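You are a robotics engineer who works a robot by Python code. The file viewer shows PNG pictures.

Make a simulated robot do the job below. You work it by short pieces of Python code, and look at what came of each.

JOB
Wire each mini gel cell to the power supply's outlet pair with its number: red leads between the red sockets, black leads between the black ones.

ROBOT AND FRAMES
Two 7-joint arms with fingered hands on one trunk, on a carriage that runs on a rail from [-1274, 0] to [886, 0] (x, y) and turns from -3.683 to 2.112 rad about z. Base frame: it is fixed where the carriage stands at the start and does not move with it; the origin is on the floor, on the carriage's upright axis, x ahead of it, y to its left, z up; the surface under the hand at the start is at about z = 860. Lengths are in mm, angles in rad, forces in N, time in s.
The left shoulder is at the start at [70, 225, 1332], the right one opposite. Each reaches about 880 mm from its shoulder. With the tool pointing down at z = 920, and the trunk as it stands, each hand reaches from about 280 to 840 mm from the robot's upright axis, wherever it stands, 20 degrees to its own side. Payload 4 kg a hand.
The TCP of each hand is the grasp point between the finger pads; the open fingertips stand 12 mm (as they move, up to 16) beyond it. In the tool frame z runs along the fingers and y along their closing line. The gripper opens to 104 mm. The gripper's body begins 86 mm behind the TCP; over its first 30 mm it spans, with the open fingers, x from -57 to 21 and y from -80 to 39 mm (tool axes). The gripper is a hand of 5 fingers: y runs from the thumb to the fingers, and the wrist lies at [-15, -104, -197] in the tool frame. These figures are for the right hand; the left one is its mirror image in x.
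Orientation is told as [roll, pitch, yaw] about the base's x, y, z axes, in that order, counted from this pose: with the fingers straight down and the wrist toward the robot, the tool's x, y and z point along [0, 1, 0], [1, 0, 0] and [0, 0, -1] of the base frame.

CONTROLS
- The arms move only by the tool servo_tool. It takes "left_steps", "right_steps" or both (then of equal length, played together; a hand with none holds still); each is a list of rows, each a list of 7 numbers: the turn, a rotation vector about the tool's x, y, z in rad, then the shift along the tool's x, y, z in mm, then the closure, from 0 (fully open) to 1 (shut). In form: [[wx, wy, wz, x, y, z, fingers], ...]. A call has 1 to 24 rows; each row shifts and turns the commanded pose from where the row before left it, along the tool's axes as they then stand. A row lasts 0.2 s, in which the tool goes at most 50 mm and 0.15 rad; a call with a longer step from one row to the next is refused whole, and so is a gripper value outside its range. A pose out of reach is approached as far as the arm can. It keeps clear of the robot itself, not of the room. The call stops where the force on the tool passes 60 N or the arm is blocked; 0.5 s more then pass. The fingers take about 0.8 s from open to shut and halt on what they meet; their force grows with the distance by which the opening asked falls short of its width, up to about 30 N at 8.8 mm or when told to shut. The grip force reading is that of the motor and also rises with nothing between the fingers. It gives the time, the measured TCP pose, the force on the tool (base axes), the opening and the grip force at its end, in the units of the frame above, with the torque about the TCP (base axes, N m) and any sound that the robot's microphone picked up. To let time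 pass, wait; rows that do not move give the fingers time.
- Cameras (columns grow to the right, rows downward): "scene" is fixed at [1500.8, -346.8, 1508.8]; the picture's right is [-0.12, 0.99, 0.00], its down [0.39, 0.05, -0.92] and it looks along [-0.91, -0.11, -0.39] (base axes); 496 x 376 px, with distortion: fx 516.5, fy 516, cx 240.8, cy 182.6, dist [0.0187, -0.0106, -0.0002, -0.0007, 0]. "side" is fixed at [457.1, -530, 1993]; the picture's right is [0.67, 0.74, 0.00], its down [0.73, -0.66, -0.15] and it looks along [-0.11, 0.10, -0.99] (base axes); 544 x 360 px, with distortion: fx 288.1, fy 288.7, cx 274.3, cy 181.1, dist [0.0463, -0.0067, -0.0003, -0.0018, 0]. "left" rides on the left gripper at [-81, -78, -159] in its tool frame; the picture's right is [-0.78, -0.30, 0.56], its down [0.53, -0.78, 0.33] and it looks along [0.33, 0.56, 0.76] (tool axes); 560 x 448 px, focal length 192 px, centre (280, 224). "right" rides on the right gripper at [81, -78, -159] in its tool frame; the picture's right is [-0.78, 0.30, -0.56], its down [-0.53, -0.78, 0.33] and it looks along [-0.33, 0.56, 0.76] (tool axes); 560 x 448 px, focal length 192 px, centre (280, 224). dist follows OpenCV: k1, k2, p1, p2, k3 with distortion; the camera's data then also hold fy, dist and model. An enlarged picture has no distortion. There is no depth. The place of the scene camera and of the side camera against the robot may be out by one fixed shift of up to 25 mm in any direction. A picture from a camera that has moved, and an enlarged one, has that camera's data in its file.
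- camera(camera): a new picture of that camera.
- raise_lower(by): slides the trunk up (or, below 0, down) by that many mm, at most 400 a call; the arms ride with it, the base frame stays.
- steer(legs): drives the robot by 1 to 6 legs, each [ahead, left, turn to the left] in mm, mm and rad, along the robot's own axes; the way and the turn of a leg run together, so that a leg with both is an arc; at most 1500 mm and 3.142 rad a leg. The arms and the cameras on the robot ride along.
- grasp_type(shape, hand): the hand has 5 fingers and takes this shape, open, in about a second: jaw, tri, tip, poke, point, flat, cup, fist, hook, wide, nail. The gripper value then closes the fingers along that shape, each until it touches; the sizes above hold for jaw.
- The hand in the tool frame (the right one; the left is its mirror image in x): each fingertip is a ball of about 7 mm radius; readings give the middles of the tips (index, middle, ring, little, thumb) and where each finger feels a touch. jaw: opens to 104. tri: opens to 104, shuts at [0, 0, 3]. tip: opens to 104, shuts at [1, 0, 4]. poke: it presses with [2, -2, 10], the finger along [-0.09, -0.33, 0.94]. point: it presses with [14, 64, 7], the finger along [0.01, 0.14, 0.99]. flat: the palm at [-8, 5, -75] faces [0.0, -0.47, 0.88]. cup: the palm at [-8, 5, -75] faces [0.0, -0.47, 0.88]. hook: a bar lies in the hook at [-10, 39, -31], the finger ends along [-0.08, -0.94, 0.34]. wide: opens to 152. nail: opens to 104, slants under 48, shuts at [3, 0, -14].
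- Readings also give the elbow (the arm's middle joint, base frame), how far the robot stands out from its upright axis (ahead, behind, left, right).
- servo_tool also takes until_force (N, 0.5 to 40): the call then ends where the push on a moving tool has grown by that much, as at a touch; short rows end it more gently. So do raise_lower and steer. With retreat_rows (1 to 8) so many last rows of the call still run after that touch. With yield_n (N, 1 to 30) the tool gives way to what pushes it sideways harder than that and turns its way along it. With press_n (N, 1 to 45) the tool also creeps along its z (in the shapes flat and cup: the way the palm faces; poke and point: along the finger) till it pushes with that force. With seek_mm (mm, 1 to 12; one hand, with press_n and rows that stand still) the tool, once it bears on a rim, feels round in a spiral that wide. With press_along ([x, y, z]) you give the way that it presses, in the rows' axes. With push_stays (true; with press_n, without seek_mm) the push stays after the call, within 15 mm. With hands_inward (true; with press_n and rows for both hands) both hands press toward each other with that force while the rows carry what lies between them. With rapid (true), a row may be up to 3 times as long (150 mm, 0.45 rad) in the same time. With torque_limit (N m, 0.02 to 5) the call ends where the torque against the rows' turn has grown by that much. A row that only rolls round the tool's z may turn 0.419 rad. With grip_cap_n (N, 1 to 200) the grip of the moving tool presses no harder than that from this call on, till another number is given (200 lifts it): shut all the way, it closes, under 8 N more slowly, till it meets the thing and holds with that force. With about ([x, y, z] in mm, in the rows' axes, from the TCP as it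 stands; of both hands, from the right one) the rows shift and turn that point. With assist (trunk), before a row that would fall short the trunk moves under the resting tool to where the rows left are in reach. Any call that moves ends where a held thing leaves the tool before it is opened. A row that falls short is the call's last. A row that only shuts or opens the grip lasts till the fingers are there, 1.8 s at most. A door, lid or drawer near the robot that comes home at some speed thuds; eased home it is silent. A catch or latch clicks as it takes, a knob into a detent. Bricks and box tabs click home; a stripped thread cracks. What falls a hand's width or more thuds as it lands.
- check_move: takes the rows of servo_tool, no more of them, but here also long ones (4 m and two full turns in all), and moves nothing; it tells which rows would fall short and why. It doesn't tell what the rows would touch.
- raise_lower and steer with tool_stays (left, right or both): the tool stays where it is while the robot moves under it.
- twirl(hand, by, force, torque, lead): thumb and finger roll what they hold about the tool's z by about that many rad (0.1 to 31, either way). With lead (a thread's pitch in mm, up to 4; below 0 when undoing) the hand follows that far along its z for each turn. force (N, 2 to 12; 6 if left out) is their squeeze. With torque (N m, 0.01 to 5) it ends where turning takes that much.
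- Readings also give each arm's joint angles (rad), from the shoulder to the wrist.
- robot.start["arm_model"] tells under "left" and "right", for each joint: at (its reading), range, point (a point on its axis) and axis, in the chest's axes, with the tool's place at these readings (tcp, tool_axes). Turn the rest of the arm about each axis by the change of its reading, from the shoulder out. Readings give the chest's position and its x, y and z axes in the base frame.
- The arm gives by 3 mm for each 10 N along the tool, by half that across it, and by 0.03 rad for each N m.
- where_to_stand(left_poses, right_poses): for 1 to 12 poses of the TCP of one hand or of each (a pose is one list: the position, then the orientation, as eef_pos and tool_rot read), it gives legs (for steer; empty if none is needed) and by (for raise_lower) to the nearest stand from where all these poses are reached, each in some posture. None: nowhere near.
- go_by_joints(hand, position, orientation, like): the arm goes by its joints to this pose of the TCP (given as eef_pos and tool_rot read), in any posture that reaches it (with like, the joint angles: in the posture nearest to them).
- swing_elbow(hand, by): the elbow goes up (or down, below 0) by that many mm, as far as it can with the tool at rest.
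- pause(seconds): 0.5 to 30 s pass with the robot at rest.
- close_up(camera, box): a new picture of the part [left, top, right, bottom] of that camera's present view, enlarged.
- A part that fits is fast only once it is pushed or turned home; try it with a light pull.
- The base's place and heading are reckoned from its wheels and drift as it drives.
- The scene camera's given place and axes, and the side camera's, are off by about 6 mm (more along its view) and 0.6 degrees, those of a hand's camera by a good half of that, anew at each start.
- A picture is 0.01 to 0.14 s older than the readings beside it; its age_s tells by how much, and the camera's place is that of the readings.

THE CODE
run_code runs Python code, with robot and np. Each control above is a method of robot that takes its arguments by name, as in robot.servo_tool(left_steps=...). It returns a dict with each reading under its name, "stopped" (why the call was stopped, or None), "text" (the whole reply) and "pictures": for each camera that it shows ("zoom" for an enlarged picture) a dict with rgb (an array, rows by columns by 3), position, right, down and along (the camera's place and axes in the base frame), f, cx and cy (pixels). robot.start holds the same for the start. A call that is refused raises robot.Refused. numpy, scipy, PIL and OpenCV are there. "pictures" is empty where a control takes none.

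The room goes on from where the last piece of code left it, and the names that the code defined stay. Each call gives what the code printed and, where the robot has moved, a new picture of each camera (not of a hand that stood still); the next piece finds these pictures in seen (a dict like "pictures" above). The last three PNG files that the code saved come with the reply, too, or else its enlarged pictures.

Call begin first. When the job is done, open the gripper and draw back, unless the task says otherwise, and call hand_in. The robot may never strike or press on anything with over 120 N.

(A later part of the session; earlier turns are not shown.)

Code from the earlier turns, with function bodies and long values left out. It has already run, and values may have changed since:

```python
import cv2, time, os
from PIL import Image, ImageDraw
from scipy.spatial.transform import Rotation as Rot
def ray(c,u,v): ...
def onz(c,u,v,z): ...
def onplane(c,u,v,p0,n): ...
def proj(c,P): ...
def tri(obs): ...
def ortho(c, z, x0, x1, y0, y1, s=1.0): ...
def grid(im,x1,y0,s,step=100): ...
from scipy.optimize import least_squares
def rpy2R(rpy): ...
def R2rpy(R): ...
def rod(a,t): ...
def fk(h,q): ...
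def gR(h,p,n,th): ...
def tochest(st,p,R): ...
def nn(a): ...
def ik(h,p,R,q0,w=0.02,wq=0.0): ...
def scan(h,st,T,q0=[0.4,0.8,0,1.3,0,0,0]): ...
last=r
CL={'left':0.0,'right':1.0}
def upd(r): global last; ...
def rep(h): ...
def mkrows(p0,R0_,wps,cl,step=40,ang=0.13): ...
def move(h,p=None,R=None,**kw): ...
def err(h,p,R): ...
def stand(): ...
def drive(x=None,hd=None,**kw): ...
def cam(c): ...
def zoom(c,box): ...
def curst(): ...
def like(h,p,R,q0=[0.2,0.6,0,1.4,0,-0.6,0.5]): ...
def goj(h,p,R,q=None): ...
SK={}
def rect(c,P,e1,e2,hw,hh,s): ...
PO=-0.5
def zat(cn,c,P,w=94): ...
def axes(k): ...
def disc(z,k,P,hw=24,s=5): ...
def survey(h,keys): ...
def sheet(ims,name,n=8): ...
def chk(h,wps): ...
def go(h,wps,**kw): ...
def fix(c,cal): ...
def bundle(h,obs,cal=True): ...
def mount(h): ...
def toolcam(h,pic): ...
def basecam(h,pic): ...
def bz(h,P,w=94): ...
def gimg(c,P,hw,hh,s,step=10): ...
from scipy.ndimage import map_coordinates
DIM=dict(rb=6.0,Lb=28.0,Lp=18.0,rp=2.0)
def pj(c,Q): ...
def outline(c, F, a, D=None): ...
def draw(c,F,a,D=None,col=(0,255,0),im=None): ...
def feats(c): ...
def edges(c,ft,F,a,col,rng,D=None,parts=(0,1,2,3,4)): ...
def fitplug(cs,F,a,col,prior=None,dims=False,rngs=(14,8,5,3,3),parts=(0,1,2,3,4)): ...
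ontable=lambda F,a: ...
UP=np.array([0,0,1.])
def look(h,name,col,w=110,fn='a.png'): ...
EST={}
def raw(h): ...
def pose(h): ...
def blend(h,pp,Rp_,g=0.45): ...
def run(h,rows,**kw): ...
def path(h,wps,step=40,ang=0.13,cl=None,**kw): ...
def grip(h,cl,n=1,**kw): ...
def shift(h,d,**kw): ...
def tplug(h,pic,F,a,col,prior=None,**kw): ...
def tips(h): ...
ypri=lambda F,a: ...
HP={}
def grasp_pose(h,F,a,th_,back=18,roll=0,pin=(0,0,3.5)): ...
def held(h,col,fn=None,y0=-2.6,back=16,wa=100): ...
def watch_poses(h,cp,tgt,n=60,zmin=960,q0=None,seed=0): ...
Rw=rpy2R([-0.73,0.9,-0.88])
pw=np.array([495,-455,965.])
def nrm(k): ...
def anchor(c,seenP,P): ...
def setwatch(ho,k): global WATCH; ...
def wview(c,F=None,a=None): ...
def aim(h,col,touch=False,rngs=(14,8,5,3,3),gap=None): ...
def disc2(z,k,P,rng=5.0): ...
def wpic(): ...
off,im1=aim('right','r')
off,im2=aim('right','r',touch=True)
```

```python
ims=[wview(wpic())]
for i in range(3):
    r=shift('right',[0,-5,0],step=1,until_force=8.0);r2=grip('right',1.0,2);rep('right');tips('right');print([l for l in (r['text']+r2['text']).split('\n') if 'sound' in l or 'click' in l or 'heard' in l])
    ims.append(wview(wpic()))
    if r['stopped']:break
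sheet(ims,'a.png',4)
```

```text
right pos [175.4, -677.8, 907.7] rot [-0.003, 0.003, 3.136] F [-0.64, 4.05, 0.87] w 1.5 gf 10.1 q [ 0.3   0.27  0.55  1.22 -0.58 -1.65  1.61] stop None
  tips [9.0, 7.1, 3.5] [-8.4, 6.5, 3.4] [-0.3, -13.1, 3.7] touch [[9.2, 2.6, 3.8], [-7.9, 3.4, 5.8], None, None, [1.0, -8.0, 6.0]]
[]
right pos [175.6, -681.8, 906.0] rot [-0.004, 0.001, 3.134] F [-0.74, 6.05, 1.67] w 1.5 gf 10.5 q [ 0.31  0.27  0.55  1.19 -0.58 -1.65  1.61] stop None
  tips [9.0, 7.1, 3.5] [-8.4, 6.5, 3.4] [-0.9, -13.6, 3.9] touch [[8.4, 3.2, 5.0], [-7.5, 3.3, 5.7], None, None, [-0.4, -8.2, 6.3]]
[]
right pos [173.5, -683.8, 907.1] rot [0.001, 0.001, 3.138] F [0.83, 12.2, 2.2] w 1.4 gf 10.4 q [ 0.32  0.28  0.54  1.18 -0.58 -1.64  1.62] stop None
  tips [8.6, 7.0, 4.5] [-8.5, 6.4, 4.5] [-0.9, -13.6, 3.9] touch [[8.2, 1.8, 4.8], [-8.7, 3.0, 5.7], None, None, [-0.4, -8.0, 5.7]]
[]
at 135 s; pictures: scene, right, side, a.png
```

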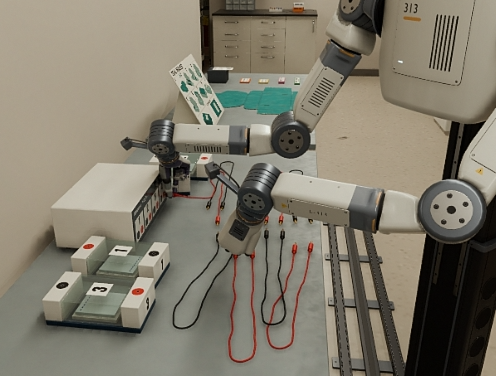

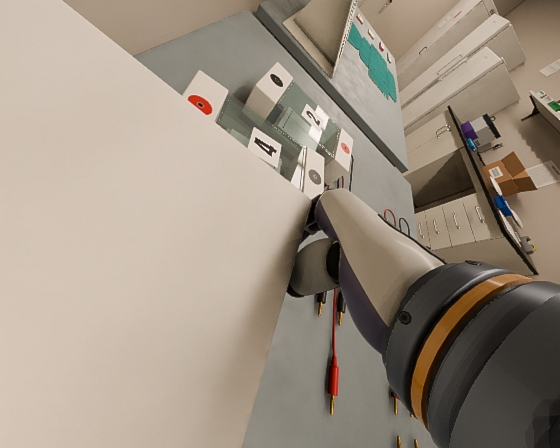

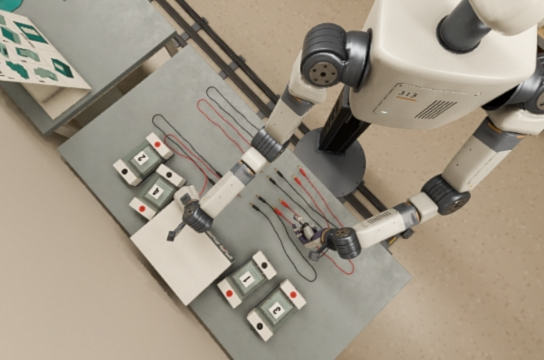

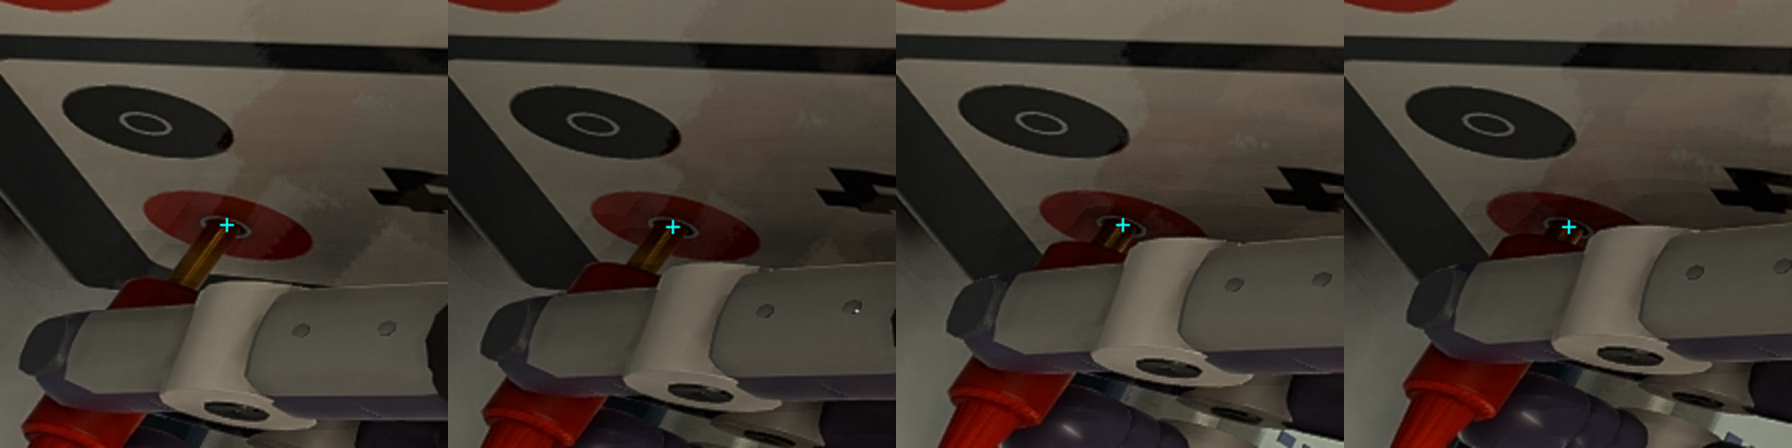

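```python
print(last['right_ft_torque'],last['right_mean force'])
sc=cam('scene');u,v=proj(sc,SK['s4r']+[0,10,30]);zs=zoom('scene',[u-42,v-32,u+42,v+32])
shift('right',[0,2.5,0],step=1.3);grip('right',1.0,2);rep('right');print(last['right_ft_torque'])
zl=bz('left',SK['s4r']+[0,15,40],130)
Image.fromarray(zs['rgb']).save('a.png');Image.fromarray(zl['rgb']).save('b.png')
```

```text
[-0.16, 0.01, 0.12] [0.83, 12.2, 2.2]
right pos [173.9, -683.5, 907.2] rot [0.001, 0.001, 3.138] F [-0.23, 7.97, 1.55] w 2.0 gf 10.2 q [ 0.32  0.28  0.55  1.19 -0.58 -1.64  1.61] stop None
[-0.13, -0.07, 0.07]
at 137 s; pictures: scene, side, a.png, b.png
```

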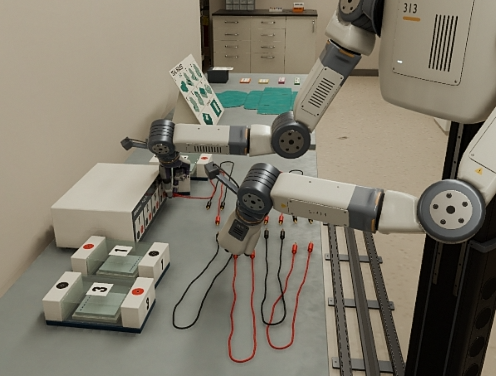

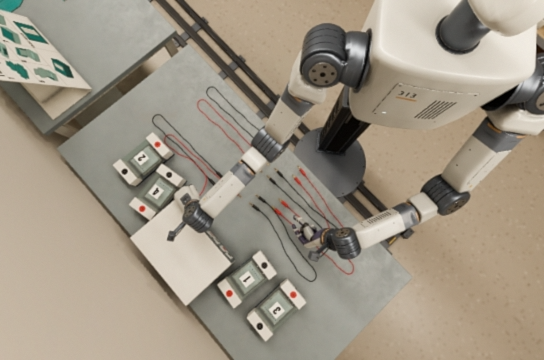

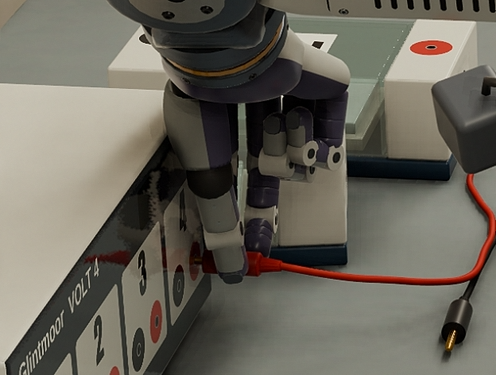

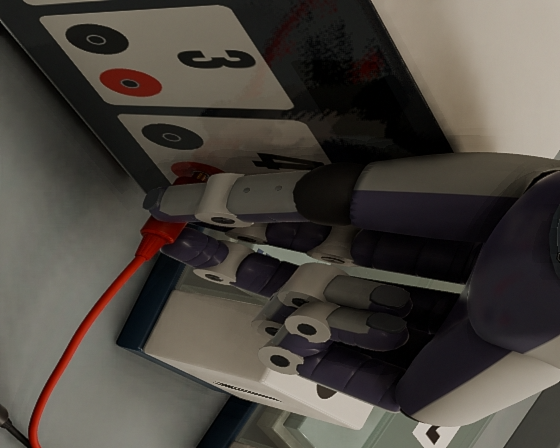

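```python
def lean(h,ang,pin=(0,-2.5,7)):
    p,R=pose(h);c=p+R@np.array(pin);R2=R@rod([0,1,0],ang*(1 if h=='right' else -1));return path(h,[(c-R2@np.array(pin),R2)],ang=0.04)
shift('right',[0,3,0],step=1.5)
lean('right',np.radians(9));grip('right',1.0,2,grip_cap_n=13);rep('right');tips('right');print(last['right_ft_torque'],pose('right')[1][:,2])
ims=[wview(wpic())]
for i in range(4):
    r=shift('right',[0,-3.5,0],step=1,until_force=10.0);r2=grip('right',1.0,2);rep('right');tips('right');print(last['right_ft_torque'],[l for l in (r['text']+r2['text']).split('\n') if 'sound' in l or 'click' in l or 'heard' in l])
    ims.append(wview(wpic()))
    if r['stopped'] or last['right_mean force'][1]>14:break
sheet(ims,'a.png',3)
```

```text
right pos [174.3, -682.1, 908.7] rot [0.163, 0.0, 3.138] F [0.35, 0.67, 3.01] w 3.1 gf 4.3 q [ 0.22  0.22  0.56  1.33 -0.59 -1.55  1.7 ] stop None
  tips [7.4, 5.5, 3.6] [-8.8, 8.0, 4.2] [1.6, -12.9, 3.8] touch [[7.7, 2.6, 6.9], [-10.7, 2.8, 5.1], None, None, [0.1, -6.1, 6.4]]
[0.02, 0.04, 0.03] [-0.   -0.16 -0.99]
right pos [175.6, -683.7, 908.4] rot [0.161, 0.0, 3.134] F [-0.12, 3.94, 4.1] w 3.5 gf 5.5 q [ 0.23  0.22  0.56  1.32 -0.6  -1.54  1.7 ] stop None
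  tips [7.4, 5.5, 3.6] [-8.3, 7.5, 3.8] [-0.7, -13.0, 3.2] touch [[8.2, 2.5, 7.4], [-10.1, 2.5, 6.2], None, None, [-0.6, -8.0, 5.2]]
[0.04, 0.03, 0.04] []
right pos [174.4, -687.8, 909.1] rot [0.161, 0.0, 3.134] F [1.25, 5.34, 5.06] w 2.2 gf 5.0 q [ 0.24  0.23  0.56  1.3  -0.59 -1.54  1.7 ] stop None
  tips [8.6, 7.1, 4.1] [-8.3, 7.5, 3.8] [-1.8, -12.0, 3.2] touch [[8.7, 1.0, 6.7], [-10.6, 2.9, 6.4], None, None, [-1.9, -7.0, 5.4]]
[0.01, -0.02, 0.02] []
right pos [174.6, -688.8, 909.2] rot [0.155, 0.001, 3.142] F [0.74, 9.41, 4.79] w 2.0 gf 4.9 q [ 0.25  0.23  0.56  1.29 -0.59 -1.54  1.7 ] stop None
  tips [8.6, 7.1, 4.1] [-9.3, 6.6, 3.6] [0.0, -12.2, 3.5] touch [[11.7, 3.0, 6.1], [-10.7, 2.8, 6.1], None, None, [-1.4, -8.0, 5.2]]
[0.03, 0.0, -0.05] []
right pos [174.8, -689.3, 909.0] rot [0.153, 0.0, 3.136] F [0.81, 15.48, 4.84] w 2.3 gf 5.2 q [ 0.26  0.24  0.56  1.28 -0.59 -1.54  1.7 ] stop None
  tips [8.6, 4.0, 4.3] [-8.7, 6.2, 2.7] [0.6, -13.2, 3.8] touch [[11.7, 5.9, 5.1], [-9.3, 2.0, 5.6], None, None, [-1.2, -8.1, 6.3]]
[0.0, -0.05, -0.11] []
at 145 s; pictures: scene, right, side, a.png
```

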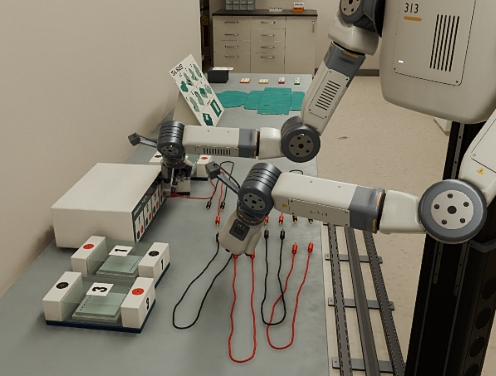

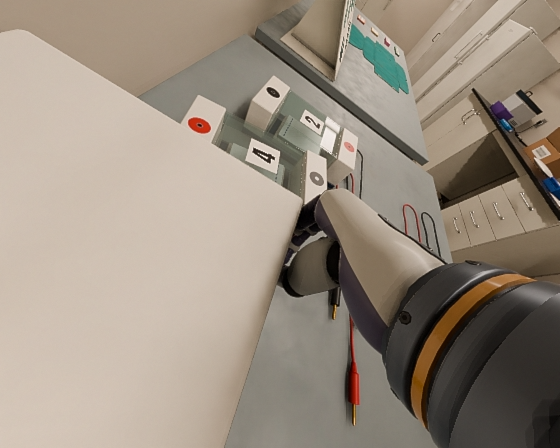

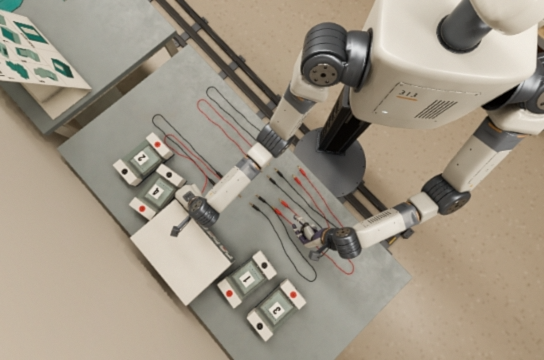

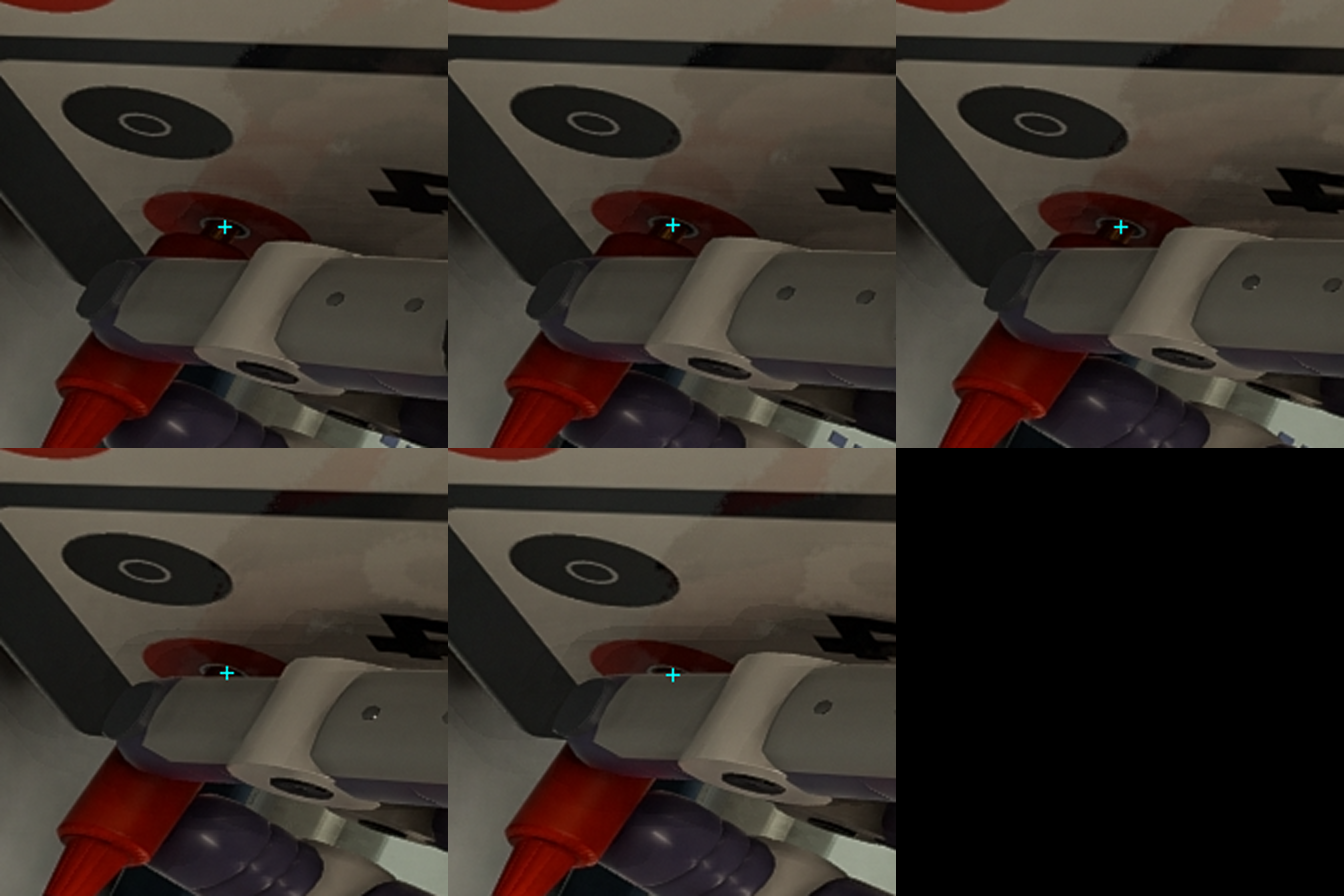

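```python
shift('right',[0,6,0],step=2);grip('right',0.80);rep('right')
shift('right',[0,12,35],step=10)
zl=wpic()
def seat(c,k,col,d0=2.,rngs=(12,8,5,3,3)):
    n=nrm(k)
    def pri(F,a):
        X=F+a*(((SK[k]-F)@n)/(a@n));return np.r_[(X-SK[k])*8,(a+n)*25]
    F,a,_,q=fitplug([c],SK[k]+n*d0,-n,col,prior=pri,rngs=rngs,parts=(0,2,3));print(k,'gap',round((F-SK[k])@n,2),'a',a*100,q);return F,a
F,a=seat(zl,'s4r','r',4)
Image.fromarray(np.hstack([wview(zl),wview(zl,F,a)])).save('a.png')
upd(robot.grasp_type(shape='tip',hand='right'));CL['right']=0.
```

```text
right pos [175.1, -687.8, 910.0] rot [0.157, 0.0, -3.141] F [0.44, -0.21, 1.01] w 20.5 gf 0.1 q [ 0.24  0.23  0.56  1.31 -0.59 -1.55  1.69] stop None
s4r gap 5.11 a [ -3.77 -99.91  -1.88] (45, 0.3792827596439518)
at 151 s; pictures: scene, right, side, a.png
```

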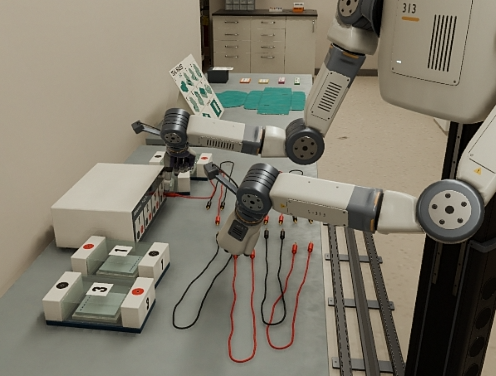

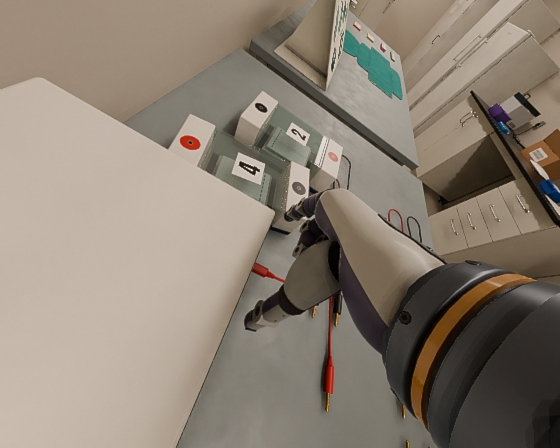

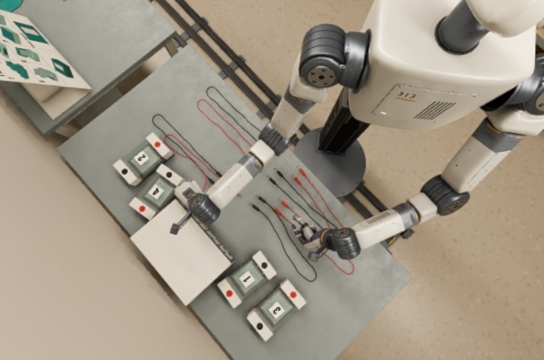

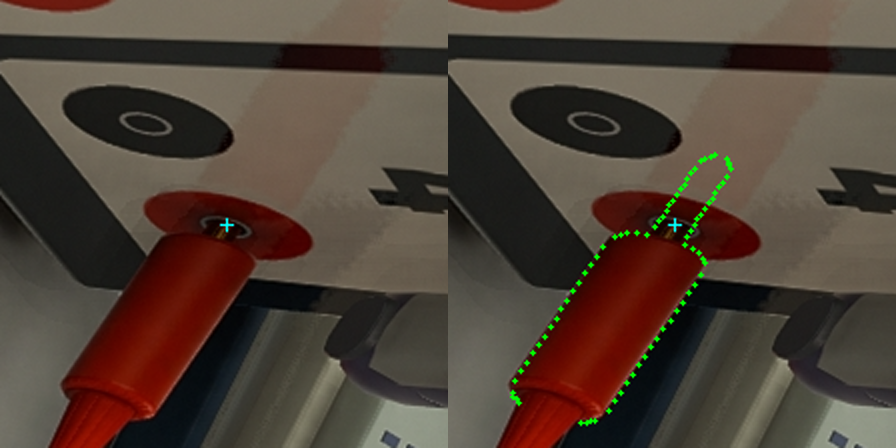

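```python
grip('right',0.78)
t55=np.radians(55);Rq=gR('right',[0,-1,0],UP,t55)
Pp=SK['s4r']+[0,5+19,0];pq=Pp-Rq@np.array([0.5,-1,3.0])
go('right',[(pq+[0,15,30],Rq),(pq+[0,3,10],Rq)],step=15);rep('right')
def selfwatch(h,k):
    global WATCH
    c=basecam(h,cam(h));u,v=proj(c,SK[k]+12*nrm(k));l=int(np.clip(u-47,0,466));t=int(np.clip(v-37,0,372))
    z=basecam(h,zoom(h,[l,t,l+94,t+75]));P,r,n=disc2(z,k,SK[k]);print('disc',P-SK[k],round(r,2),n);return z,P
z,P=selfwatch('right','s4r');F,a=seat({**z,**anchor(z,P,SK['s4r'])},'s4r','r',5)
move('right',pq+(P-SK['s4r'])*.5,Rq,step=4);rep('right')
z2,P=selfwatch('right','s4r')
Image.fromarray(np.hstack([z['rgb'],z2['rgb'],wview(wpic())])).save('a.png')
```

```text
right pos [175.9, -674.7, 910.7] rot [0.613, 0.003, 3.139] F [0.9, -0.6, 0.2] w 24.0 gf 0.2 q [-0.07  0.23  0.39  1.55 -0.59 -1.29  2.2 ] stop None
disc [-1.19  0.   -2.24] 10.28 83
s4r gap 4.55 a [  2.45 -99.68   7.57] (50, 0.26163496168534284)
right pos [175.7, -679.0, 900.4] rot [0.613, 0.003, 3.139] F [-0.5, 0.7, 0.2] w 24.0 gf 0.1 q [-0.06  0.23  0.39  1.5  -0.59 -1.26  2.22] stop None
disc [-1.06  0.   -0.68] 10.22 82
at 158 s; pictures: scene, right, side, a.png
```

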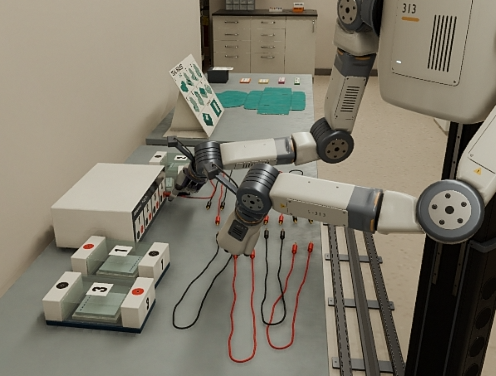

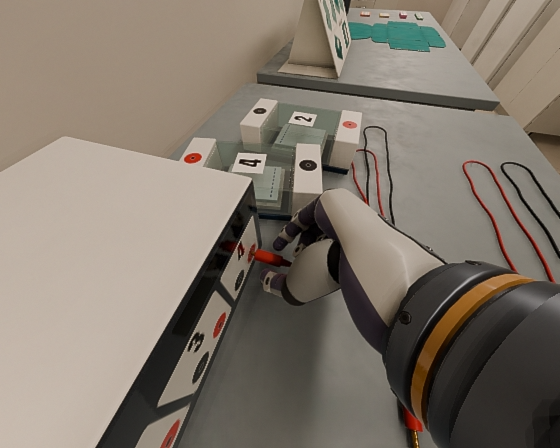

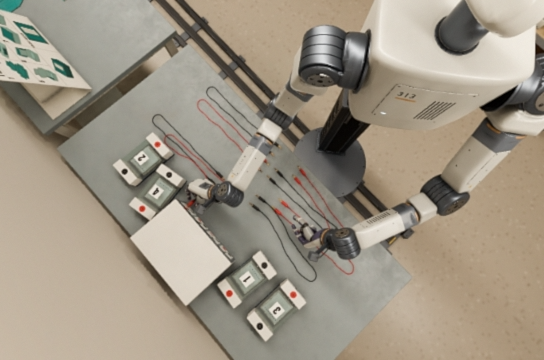

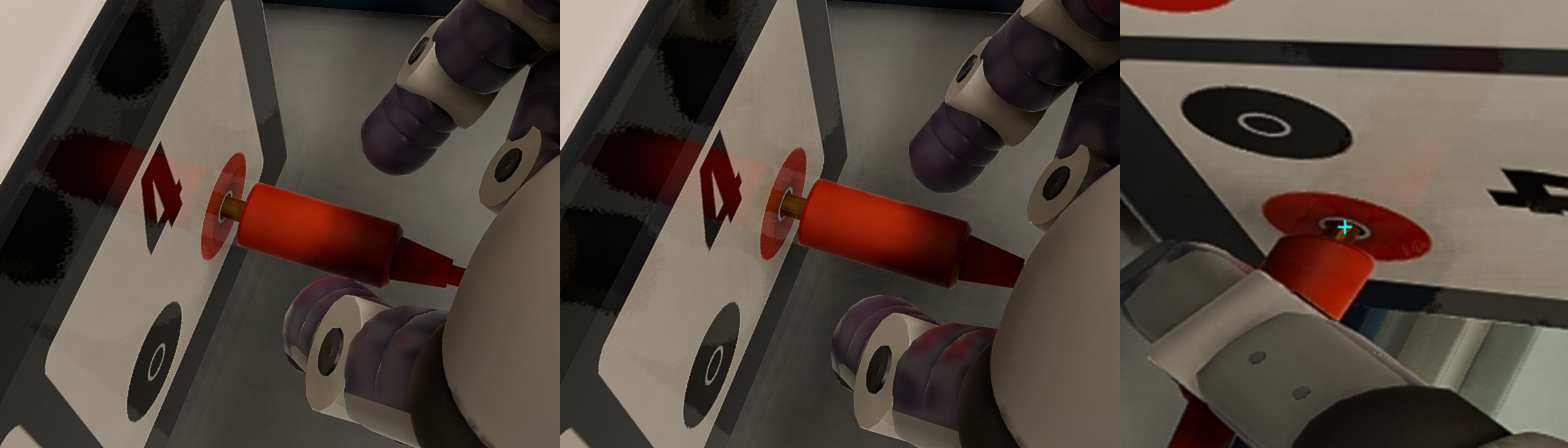

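```python
def sounds(r): return [l for l in r['text'].split('\n') if any(w in l.lower() for w in('sound','click','heard','thud','micro'))]
def own(h): return zoom(h,[215,205,309,280] if h=='right' else [251,205,345,280])['rgb']
grip('right',1.0,3,grip_cap_n=20);rep('right');tips('right');ims=[own('right')]
for i in range(5):
    r=shift('right',[0,-3,0],step=1);r2=grip('right',1.0,2);rep('right');tips('right');print(sounds(r),sounds(r2))
    ims.append(own('right'))
    if r['stopped'] or last['right_mean force'][1]>16:break
sheet([i[130:400,100:450] for i in ims],'a.png',3)
```

```text
right pos [176.0, -679.2, 900.1] rot [0.613, 0.003, 3.139] F [0.06, -0.1, -0.19] w 9.5 gf 8.5 q [-0.06  0.23  0.39  1.5  -0.6  -1.26  2.22] stop None
  tips [1.0, 8.7, 3.3] [-9.7, -2.9, -55.4] [0.1, -12.5, 2.5] touch [[1.9, 4.8, 2.5], None, None, None, [0.2, -6.3, 1.6]]
right pos [176.4, -679.0, 897.7] rot [0.608, 0.006, 3.139] F [0.11, 4.2, -0.04] w 9.3 gf 20.4 q [-0.05  0.23  0.39  1.49 -0.6  -1.26  2.22] stop None
  tips [1.4, 8.0, 3.2] [-8.9, -2.3, -58.5] [-0.9, -11.7, 1.9] touch [[2.5, 5.7, 2.7], None, None, None, [0.4, -6.0, 1.6]]
[] []
right pos [175.8, -679.2, 899.3] rot [0.608, 0.005, 3.137] F [1.02, 7.36, 0.16] w 9.2 gf 20.1 q [-0.05  0.23  0.39  1.48 -0.59 -1.26  2.22] stop None
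  tips [1.4, 8.0, 3.2] [-8.9, -2.3, -58.5] [-0.9, -11.7, 1.9] touch [[1.4, 5.2, 2.0], None, None, None, [1.1, -6.3, 1.1]]
[] []
right pos [176.6, -683.2, 896.1] rot [0.604, 0.005, 3.138] F [1.38, 9.58, 0.24] w 8.8 gf 20.1 q [-0.04  0.23  0.39  1.47 -0.59 -1.26  2.22] stop None
  tips [0.8, 7.3, 2.2] [-8.9, -2.3, -58.5] [-0.2, -10.4, 2.6] touch [[2.2, 4.5, 1.9], None, None, None, [1.1, -4.9, -1.0]]
[] []
right pos [176.5, -685.8, 892.9] rot [0.599, 0.008, 3.138] F [1.42, 8.43, -3.25] w 8.4 gf 20.1 q [-0.04  0.23  0.39  1.45 -0.59 -1.25  2.22] stop None
  tips [1.9, 5.5, 2.5] [-8.9, -2.3, -58.5] [0.0, -7.4, 0.7] touch [[2.9, 5.1, -2.6], None, None, None, [2.1, -4.5, -3.4]]
[] []
right pos [175.7, -688.2, 893.3] rot [0.602, 0.006, 3.135] F [-0.31, 8.58, -3.8] w 8.5 gf 20.1 q [-0.03  0.25  0.38  1.44 -0.58 -1.25  2.23] stop None
  tips [1.9, 5.5, 2.5] [-8.9, -2.3, -58.5] [0.3, -6.9, 1.0] touch [[2.7, 4.4, -3.0], None, None, None, [1.5, -4.4, -4.2]]
[] []
at 167 s; pictures: scene, right, side, a.png
```

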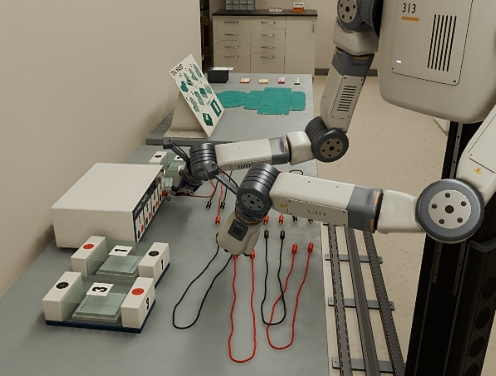

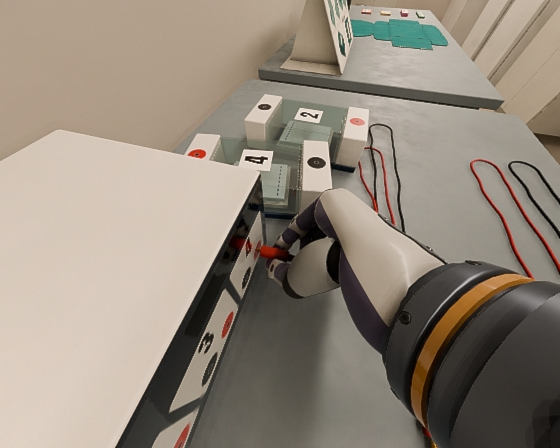

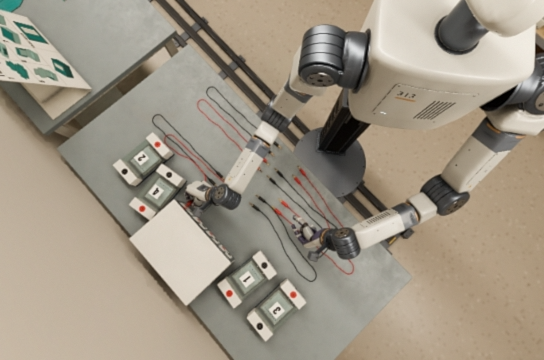

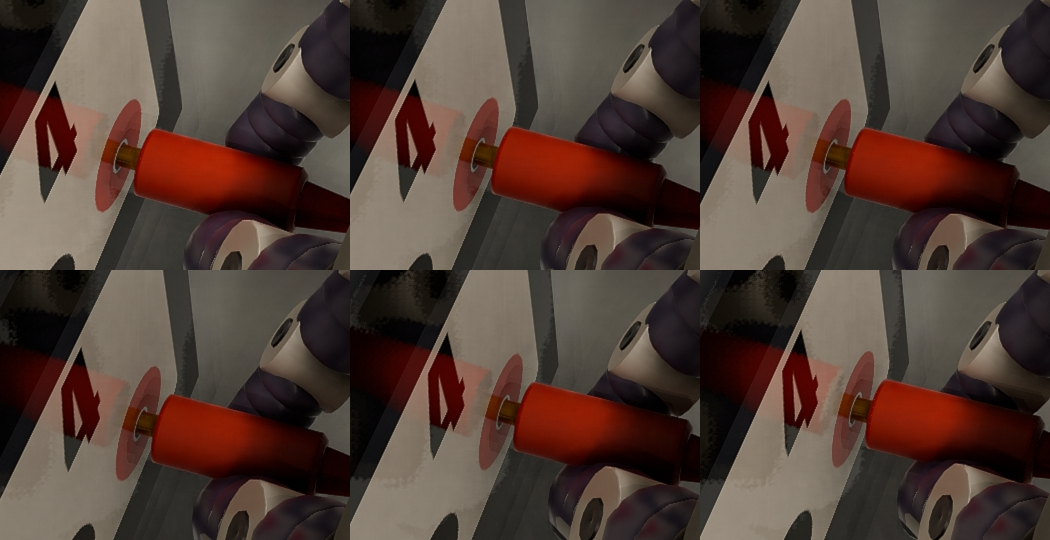

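```python
shift('right',[0,4,2],step=2);grip('right',0.8,2);rep('right')
Pp=SK['s4r']+[-0.5,4.5+37,-1.5];pq=Pp-Rq@np.array([0.5,-1,3.0])
move('right',pq+[0,0,1],Rq,step=5);rep('right');ims=[own('right')]
grip('right',1.0,5,grip_cap_n=20);rep('right');tips('right');ims.append(own('right'))
p0,R_=pose('right')
for i in range(6):
    r=run('right',[[0,0,0,*(R_.T@[0,-1,0]),1.0]]*3+[[0,0,0,0,0,0,1.0]]*2);rep('right');tips('right');print(sounds(r))
    ims.append(own('right'))
    if r['stopped'] or last['right_mean force'][1]>17:break
sheet([i[130:400,0:450] for i in ims],'a.png',3)
```

```text
right pos [175.1, -685.3, 892.4] rot [0.601, 0.007, 3.139] F [-0.03, 0.65, -1.71] w 19.7 gf 0.1 q [-0.04  0.24  0.38  1.44 -0.59 -1.25  2.23] stop None
right pos [176.6, -664.6, 908.6] rot [0.621, -0.008, -3.137] F [0.2, -0.5, 0.0] w 19.7 gf 0.0 q [-0.11  0.21  0.38  1.57 -0.61 -1.28  2.21] stop None
right pos [178.2, -665.2, 907.7] rot [0.621, -0.008, -3.137] F [0.0, -0.29, -0.14] w 0.0 gf 19.9 q [-0.1   0.21  0.38  1.57 -0.61 -1.28  2.21] stop None
  tips [4.5, -10.0, -0.3] [-8.2, -2.3, -52.9] [-6.3, 3.7, -0.7] touch None
right pos [179.2, -666.3, 909.0] rot [0.618, -0.007, -3.138] F [1.94, 2.85, 0.78] w 0.0 gf 19.8 q [-0.1   0.21  0.38  1.56 -0.61 -1.28  2.21] stop None
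  tips [3.5, -8.9, -0.4] [-8.4, -1.1, -56.3] [-7.0, 3.6, -0.4] touch None
[]
right pos [178.4, -667.3, 907.7] rot [0.616, -0.008, -3.142] F [2.16, 6.04, 0.73] w 0.0 gf 20.1 q [-0.09  0.21  0.38  1.55 -0.61 -1.29  2.21] stop None
  tips [3.7, -10.0, -1.1] [-8.4, -1.1, -56.3] [-8.4, 3.9, 0.6] touch None
[]
right pos [176.9, -669.6, 908.0] rot [0.614, -0.008, -3.142] F [2.35, 8.84, 0.24] w 0.0 gf 20.1 q [-0.09  0.22  0.38  1.54 -0.61 -1.28  2.21] stop None
  tips [3.9, -11.6, -2.4] [-9.4, 0.1, -57.1] [-9.1, 4.0, -0.2] touch None
[]
right pos [176.1, -672.1, 908.8] rot [0.612, -0.007, -3.142] F [3.29, 10.12, 1.3] w 0.0 gf 20.3 q [-0.08  0.22  0.38  1.54 -0.6  -1.28  2.21] stop None
  tips [5.3, -16.7, -3.5] [-9.4, 0.1, -57.1] [-9.0, 5.8, -1.3] touch None
[]
right pos [179.3, -676.7, 907.5] rot [0.617, -0.008, -3.14] F [2.64, 8.53, 2.52] w 0.0 gf 20.4 q [-0.07  0.22  0.38  1.52 -0.61 -1.28  2.21] stop None
  tips [5.3, -16.7, -3.5] [-9.4, 0.1, -57.1] [-8.8, 6.7, -1.3] touch None
[]
right pos [178.5, -677.5, 909.1] rot [0.612, -0.008, 3.142] F [3.01, 10.53, 3.33] w 0.0 gf 20.2 q [-0.06  0.22  0.38  1.52 -0.61 -1.28  2.2 ] stop None
  tips [5.8, -15.5, -5.2] [-9.4, 0.1, -57.1] [-9.6, 6.7, -1.1] touch None
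[]
at 186 s; pictures: scene, right, side, a.png
```

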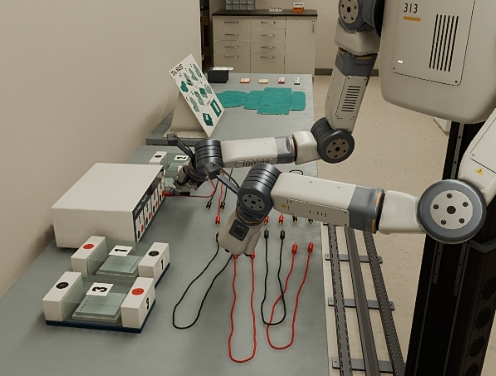

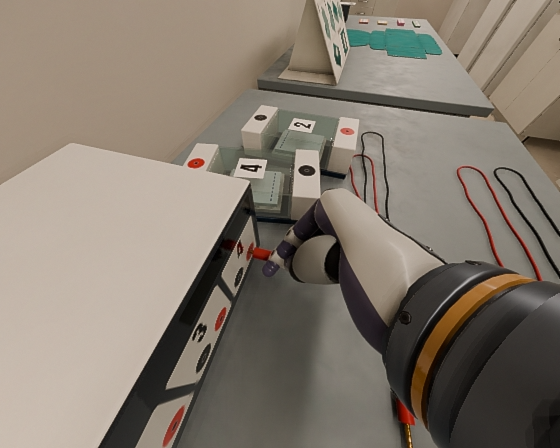

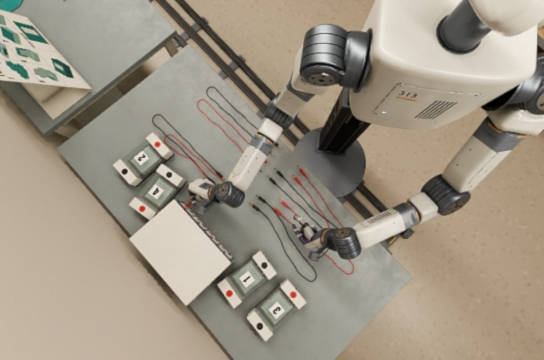

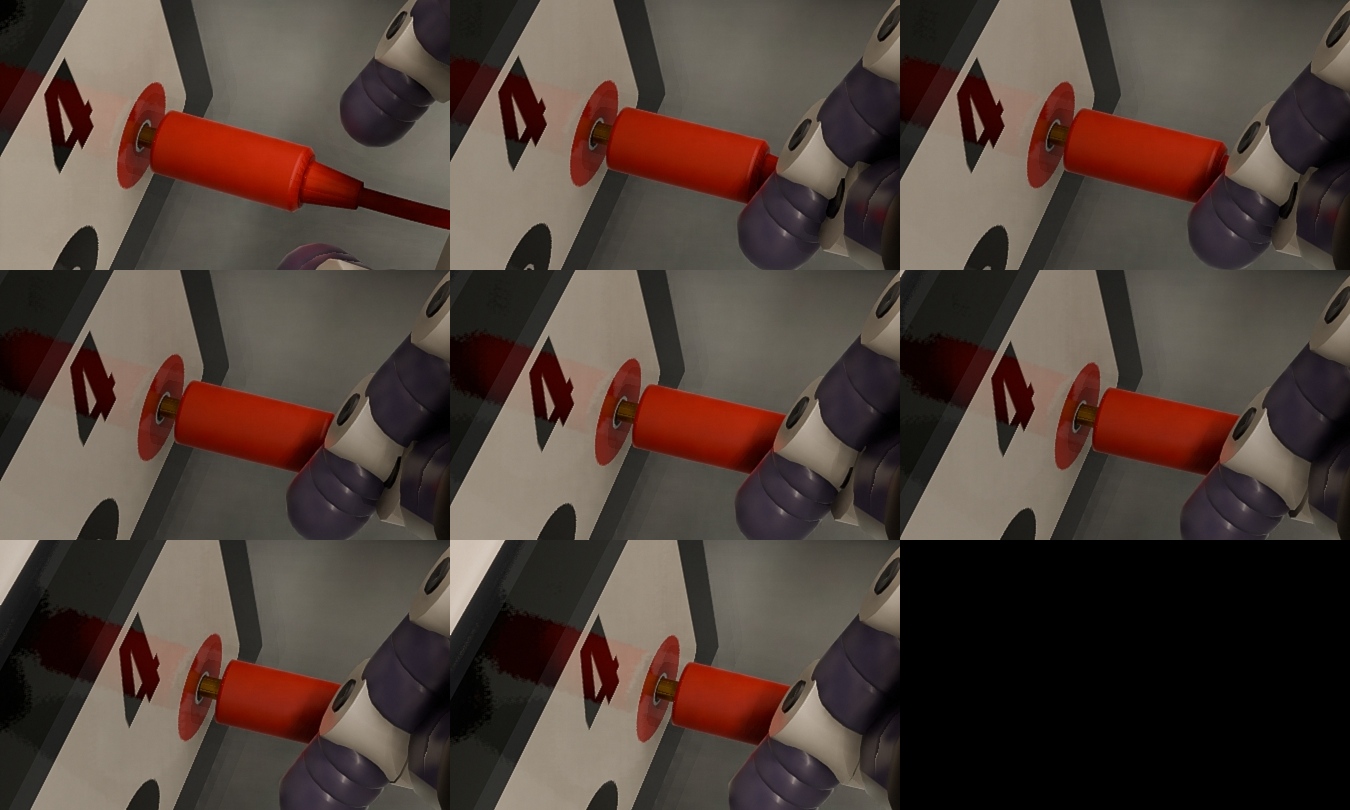

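```python
def force(h): return np.array(last.get(h+'_mean force',last[h+'_wrist_force']),float)
def pose(h):
    p,R=raw(h)
    if h in EST and np.linalg.norm(EST[h][0]-p)<20 and np.linalg.norm(Rot.from_matrix(EST[h][1].T@R).as_rotvec())<.08: return EST[h][0].copy(),EST[h][1].copy()
    return p,R
def blend(h,pp,Rp_,g=0.45):
    p,R=raw(h);rv=Rot.from_matrix(Rp_.T@R).as_rotvec()
    if np.linalg.norm(force(h))>2.0 and np.linalg.norm(p-pp)<20: EST[h]=(pp,Rp_)
    elif np.linalg.norm(p-pp)>4.5 or np.linalg.norm(rv)>.04: EST[h]=(p,R)
    else: EST[h]=(pp+g*(p-pp),Rp_@Rot.from_rotvec(rv*g).as_matrix())
def settle(h,p,R,**kw):
    for i in range(3):
        r=move(h,p,R,**kw)
        if r['stopped'] or np.linalg.norm(pose(h)[0]-p)<0.8: break
    return r
shift('right',[0,22,3],step=4);grip('right',0.76,2);rep('right')
t45=np.radians(45);Rq=gR('right',[0,-1,0],UP,t45)
Pp=SK['s4r']+[-0.5,4.5+37,-1.];pq=Pp-Rq@np.array([0.5,-1,3.0])
settle('right',pq+[0,0,10],Rq,step=6);settle('right',pq,Rq,step=4);rep('right')
def intool(h,k):
    c=basecam(h,cam(h));u,v=proj(c,SK[k]+18*nrm(k));l=int(np.clip(u-47,0,466));t=int(np.clip(v-37,0,372))
    zz=zoom(h,[l,t,l+94,t+75]);z=basecam(h,zz);P,r,n=disc2(z,k,SK[k]);ct=toolcam(h,zz)
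    M=np.stack([z[a] for a in('right','down','along')],1);Mt=np.stack([ct[a] for a in('right','down','along')],1)
    d=M.T@(P-z['position']);dd=M.T@(SK[k]-z['position']);r0=10.4 if k[0]=='s' else 11.9
    A=ct['position']+Mt@d/np.linalg.norm(d)*np.linalg.norm(dd);B=ct['position']+Mt@d*r0/r
    print('socket in tool: by range',A,'by size',B,n);return A,B,zz
A,B,zz=intool('right','s4r');p,R=pose('right');print('boot',A+R.T@[0,41.5,0])
Image.fromarray(np.hstack([zz['rgb'],zoom('left',WATCH['box'])['rgb']])).save('a.png')
```

```text
right pos [176.0, -662.7, 910.2] rot [0.618, -0.008, -3.139] F [0.22, -0.07, 0.12] w 25.4 gf 0.1 q [-0.11  0.21  0.38  1.58 -0.6  -1.29  2.21] stop None
right pos [177.4, -659.1, 900.2] rot [0.788, 0.004, -3.14] F [-0.5, 0.2, -0.3] w 25.4 gf 0.0 q [-0.18  0.21  0.32  1.54 -0.71 -1.16  2.48] stop None
socket in tool: by range [33.99  0.8  31.42] by size [32.04  4.24 39.78] 71
boot [4.68 0.77 2.04]
at 195 s; pictures: scene, right, side, a.png
```

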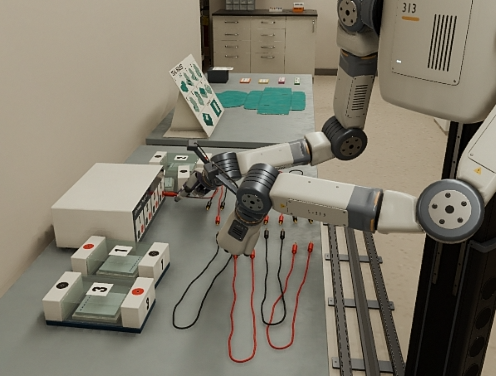

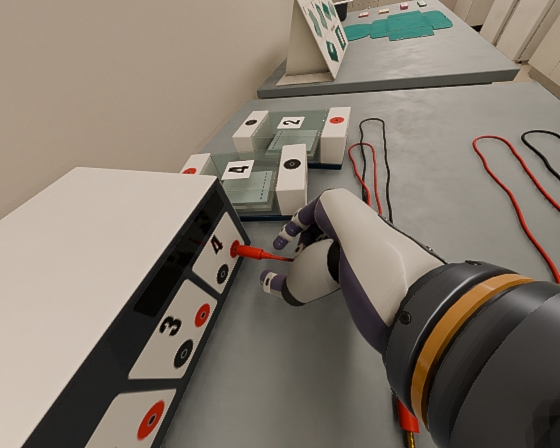

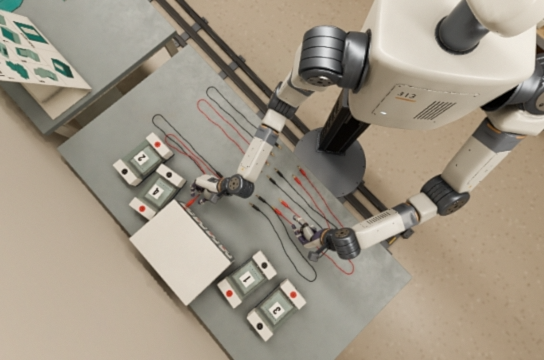

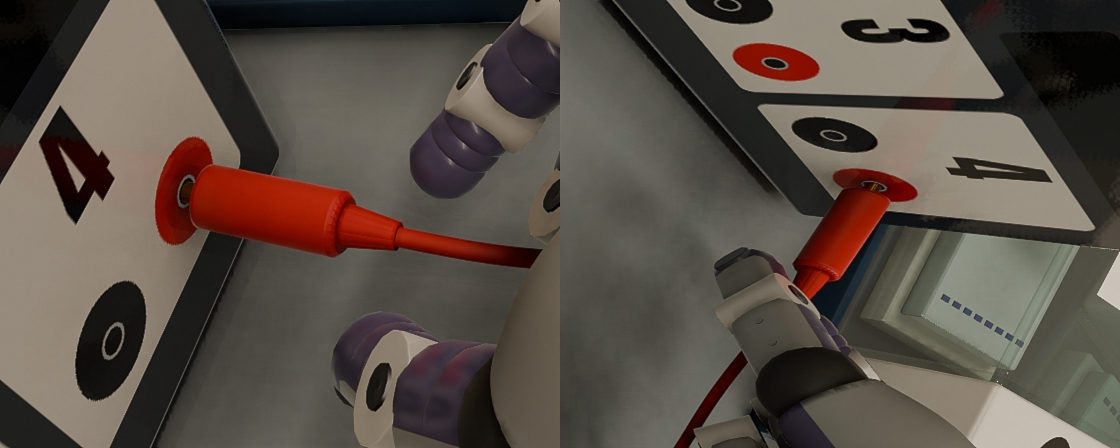

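```python
DIM.update(rb=5.95,rp=1.95)
def plug_intool(h,k,col,gap=3,fn=None):
    p,R=pose(h);n=nrm(k);A,B,zz=intool(h,k);a0=R.T@-n
    def pri(F,a):
        X=F+a*(((A-F)@a0)/(a@a0));return np.r_[(X-A)*0.5,(a-a0)*60]
    (F,a,_,q),c=tplug(h,zz,A-a0*gap,a0,col,prior=pri,rngs=(12,8,5,3,3),parts=(0,2,3))
    print('plug in tool F',F,'a(base)',R@a*100,q,'boot',F-35*a)
    if fn: Image.fromarray(draw(c,F,a)).save(fn)
    return F,a
F,a=plug_intool('right','s4r','r',4.5,'a.png')
```

```text
socket in tool: by range [33.99  0.8  31.42] by size [32.07  4.2  39.69] 71
plug in tool F [30.43  1.47 30.45] a(base) [ -0.4  -99.99  -0.93] (44, 0.25996787060606286) boot [5.94 1.31 5.45]
at 195 s; pictures: a.png
```

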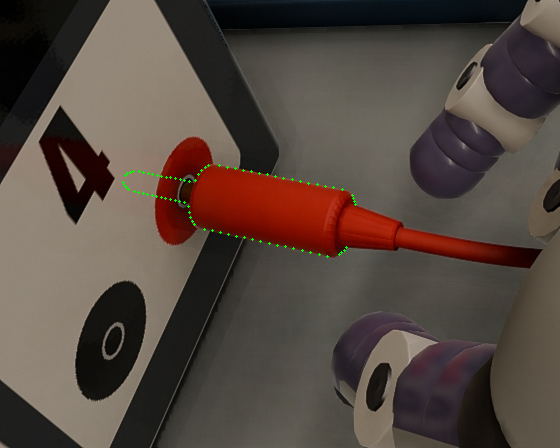

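```python
def tshift(h,d,step=2,cl=None,hold=0,**kw):
    d=np.array(d,float);n=max(1,int(np.ceil(np.linalg.norm(d)/step)));cl=CL[h] if cl is None else cl
    return run(h,[[0,0,0,*(d/n),cl]]*n+[[0,0,0,0,0,0,cl]]*hold,**kw)
tshift('right',[5.3,1.8,1.5],hold=1);rep('right')
F,a=plug_intool('right','s4r','r',4.5);ims=[own('right')]
grip('right',0.92,4,grip_cap_n=12);rep('right');tips('right');ims.append(own('right'))
grip('right',1.0,4);rep('right');tips('right');ims.append(own('right'))
sheet([i[100:448,0:500] for i in ims],'a.png',3)
```

```text
right pos [174.4, -664.8, 901.1] rot [0.788, 0.004, -3.14] F [0.5, 0.6, -0.2] w 25.4 gf 0.0 q [-0.17  0.22  0.33  1.54 -0.7  -1.16  2.47] stop None
socket in tool: by range [29.26 -1.12 30.12] by size [27.18  2.13 38.15] 70
plug in tool F [25.82 -0.7  28.62] a(base) [  -0.2  -100.     -0.65] (44, 0.30337743182231514) boot [ 1.28 -0.8   3.67]
right pos [174.6, -664.8, 901.2] rot [0.788, 0.004, -3.14] F [0.0, 0.15, -0.06] w 7.6 gf 0.1 q [-0.17  0.22  0.33  1.54 -0.7  -1.16  2.47] stop None
  tips [1.0, 11.2, 4.1] [-9.5, -2.8, -45.8] [0.5, -12.1, 3.0] touch None
right pos [173.4, -665.2, 903.9] rot [0.784, -0.01, -3.142] F [0.16, 0.27, 0.76] w 0.0 gf 4.8 q [-0.17  0.23  0.32  1.54 -0.7  -1.18  2.47] stop None
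  tips [1.8, 2.3, 3.8] [-9.6, -3.1, -54.6] [-0.7, -4.9, 3.3] touch None
at 199 s; pictures: scene, right, side, a.png
```

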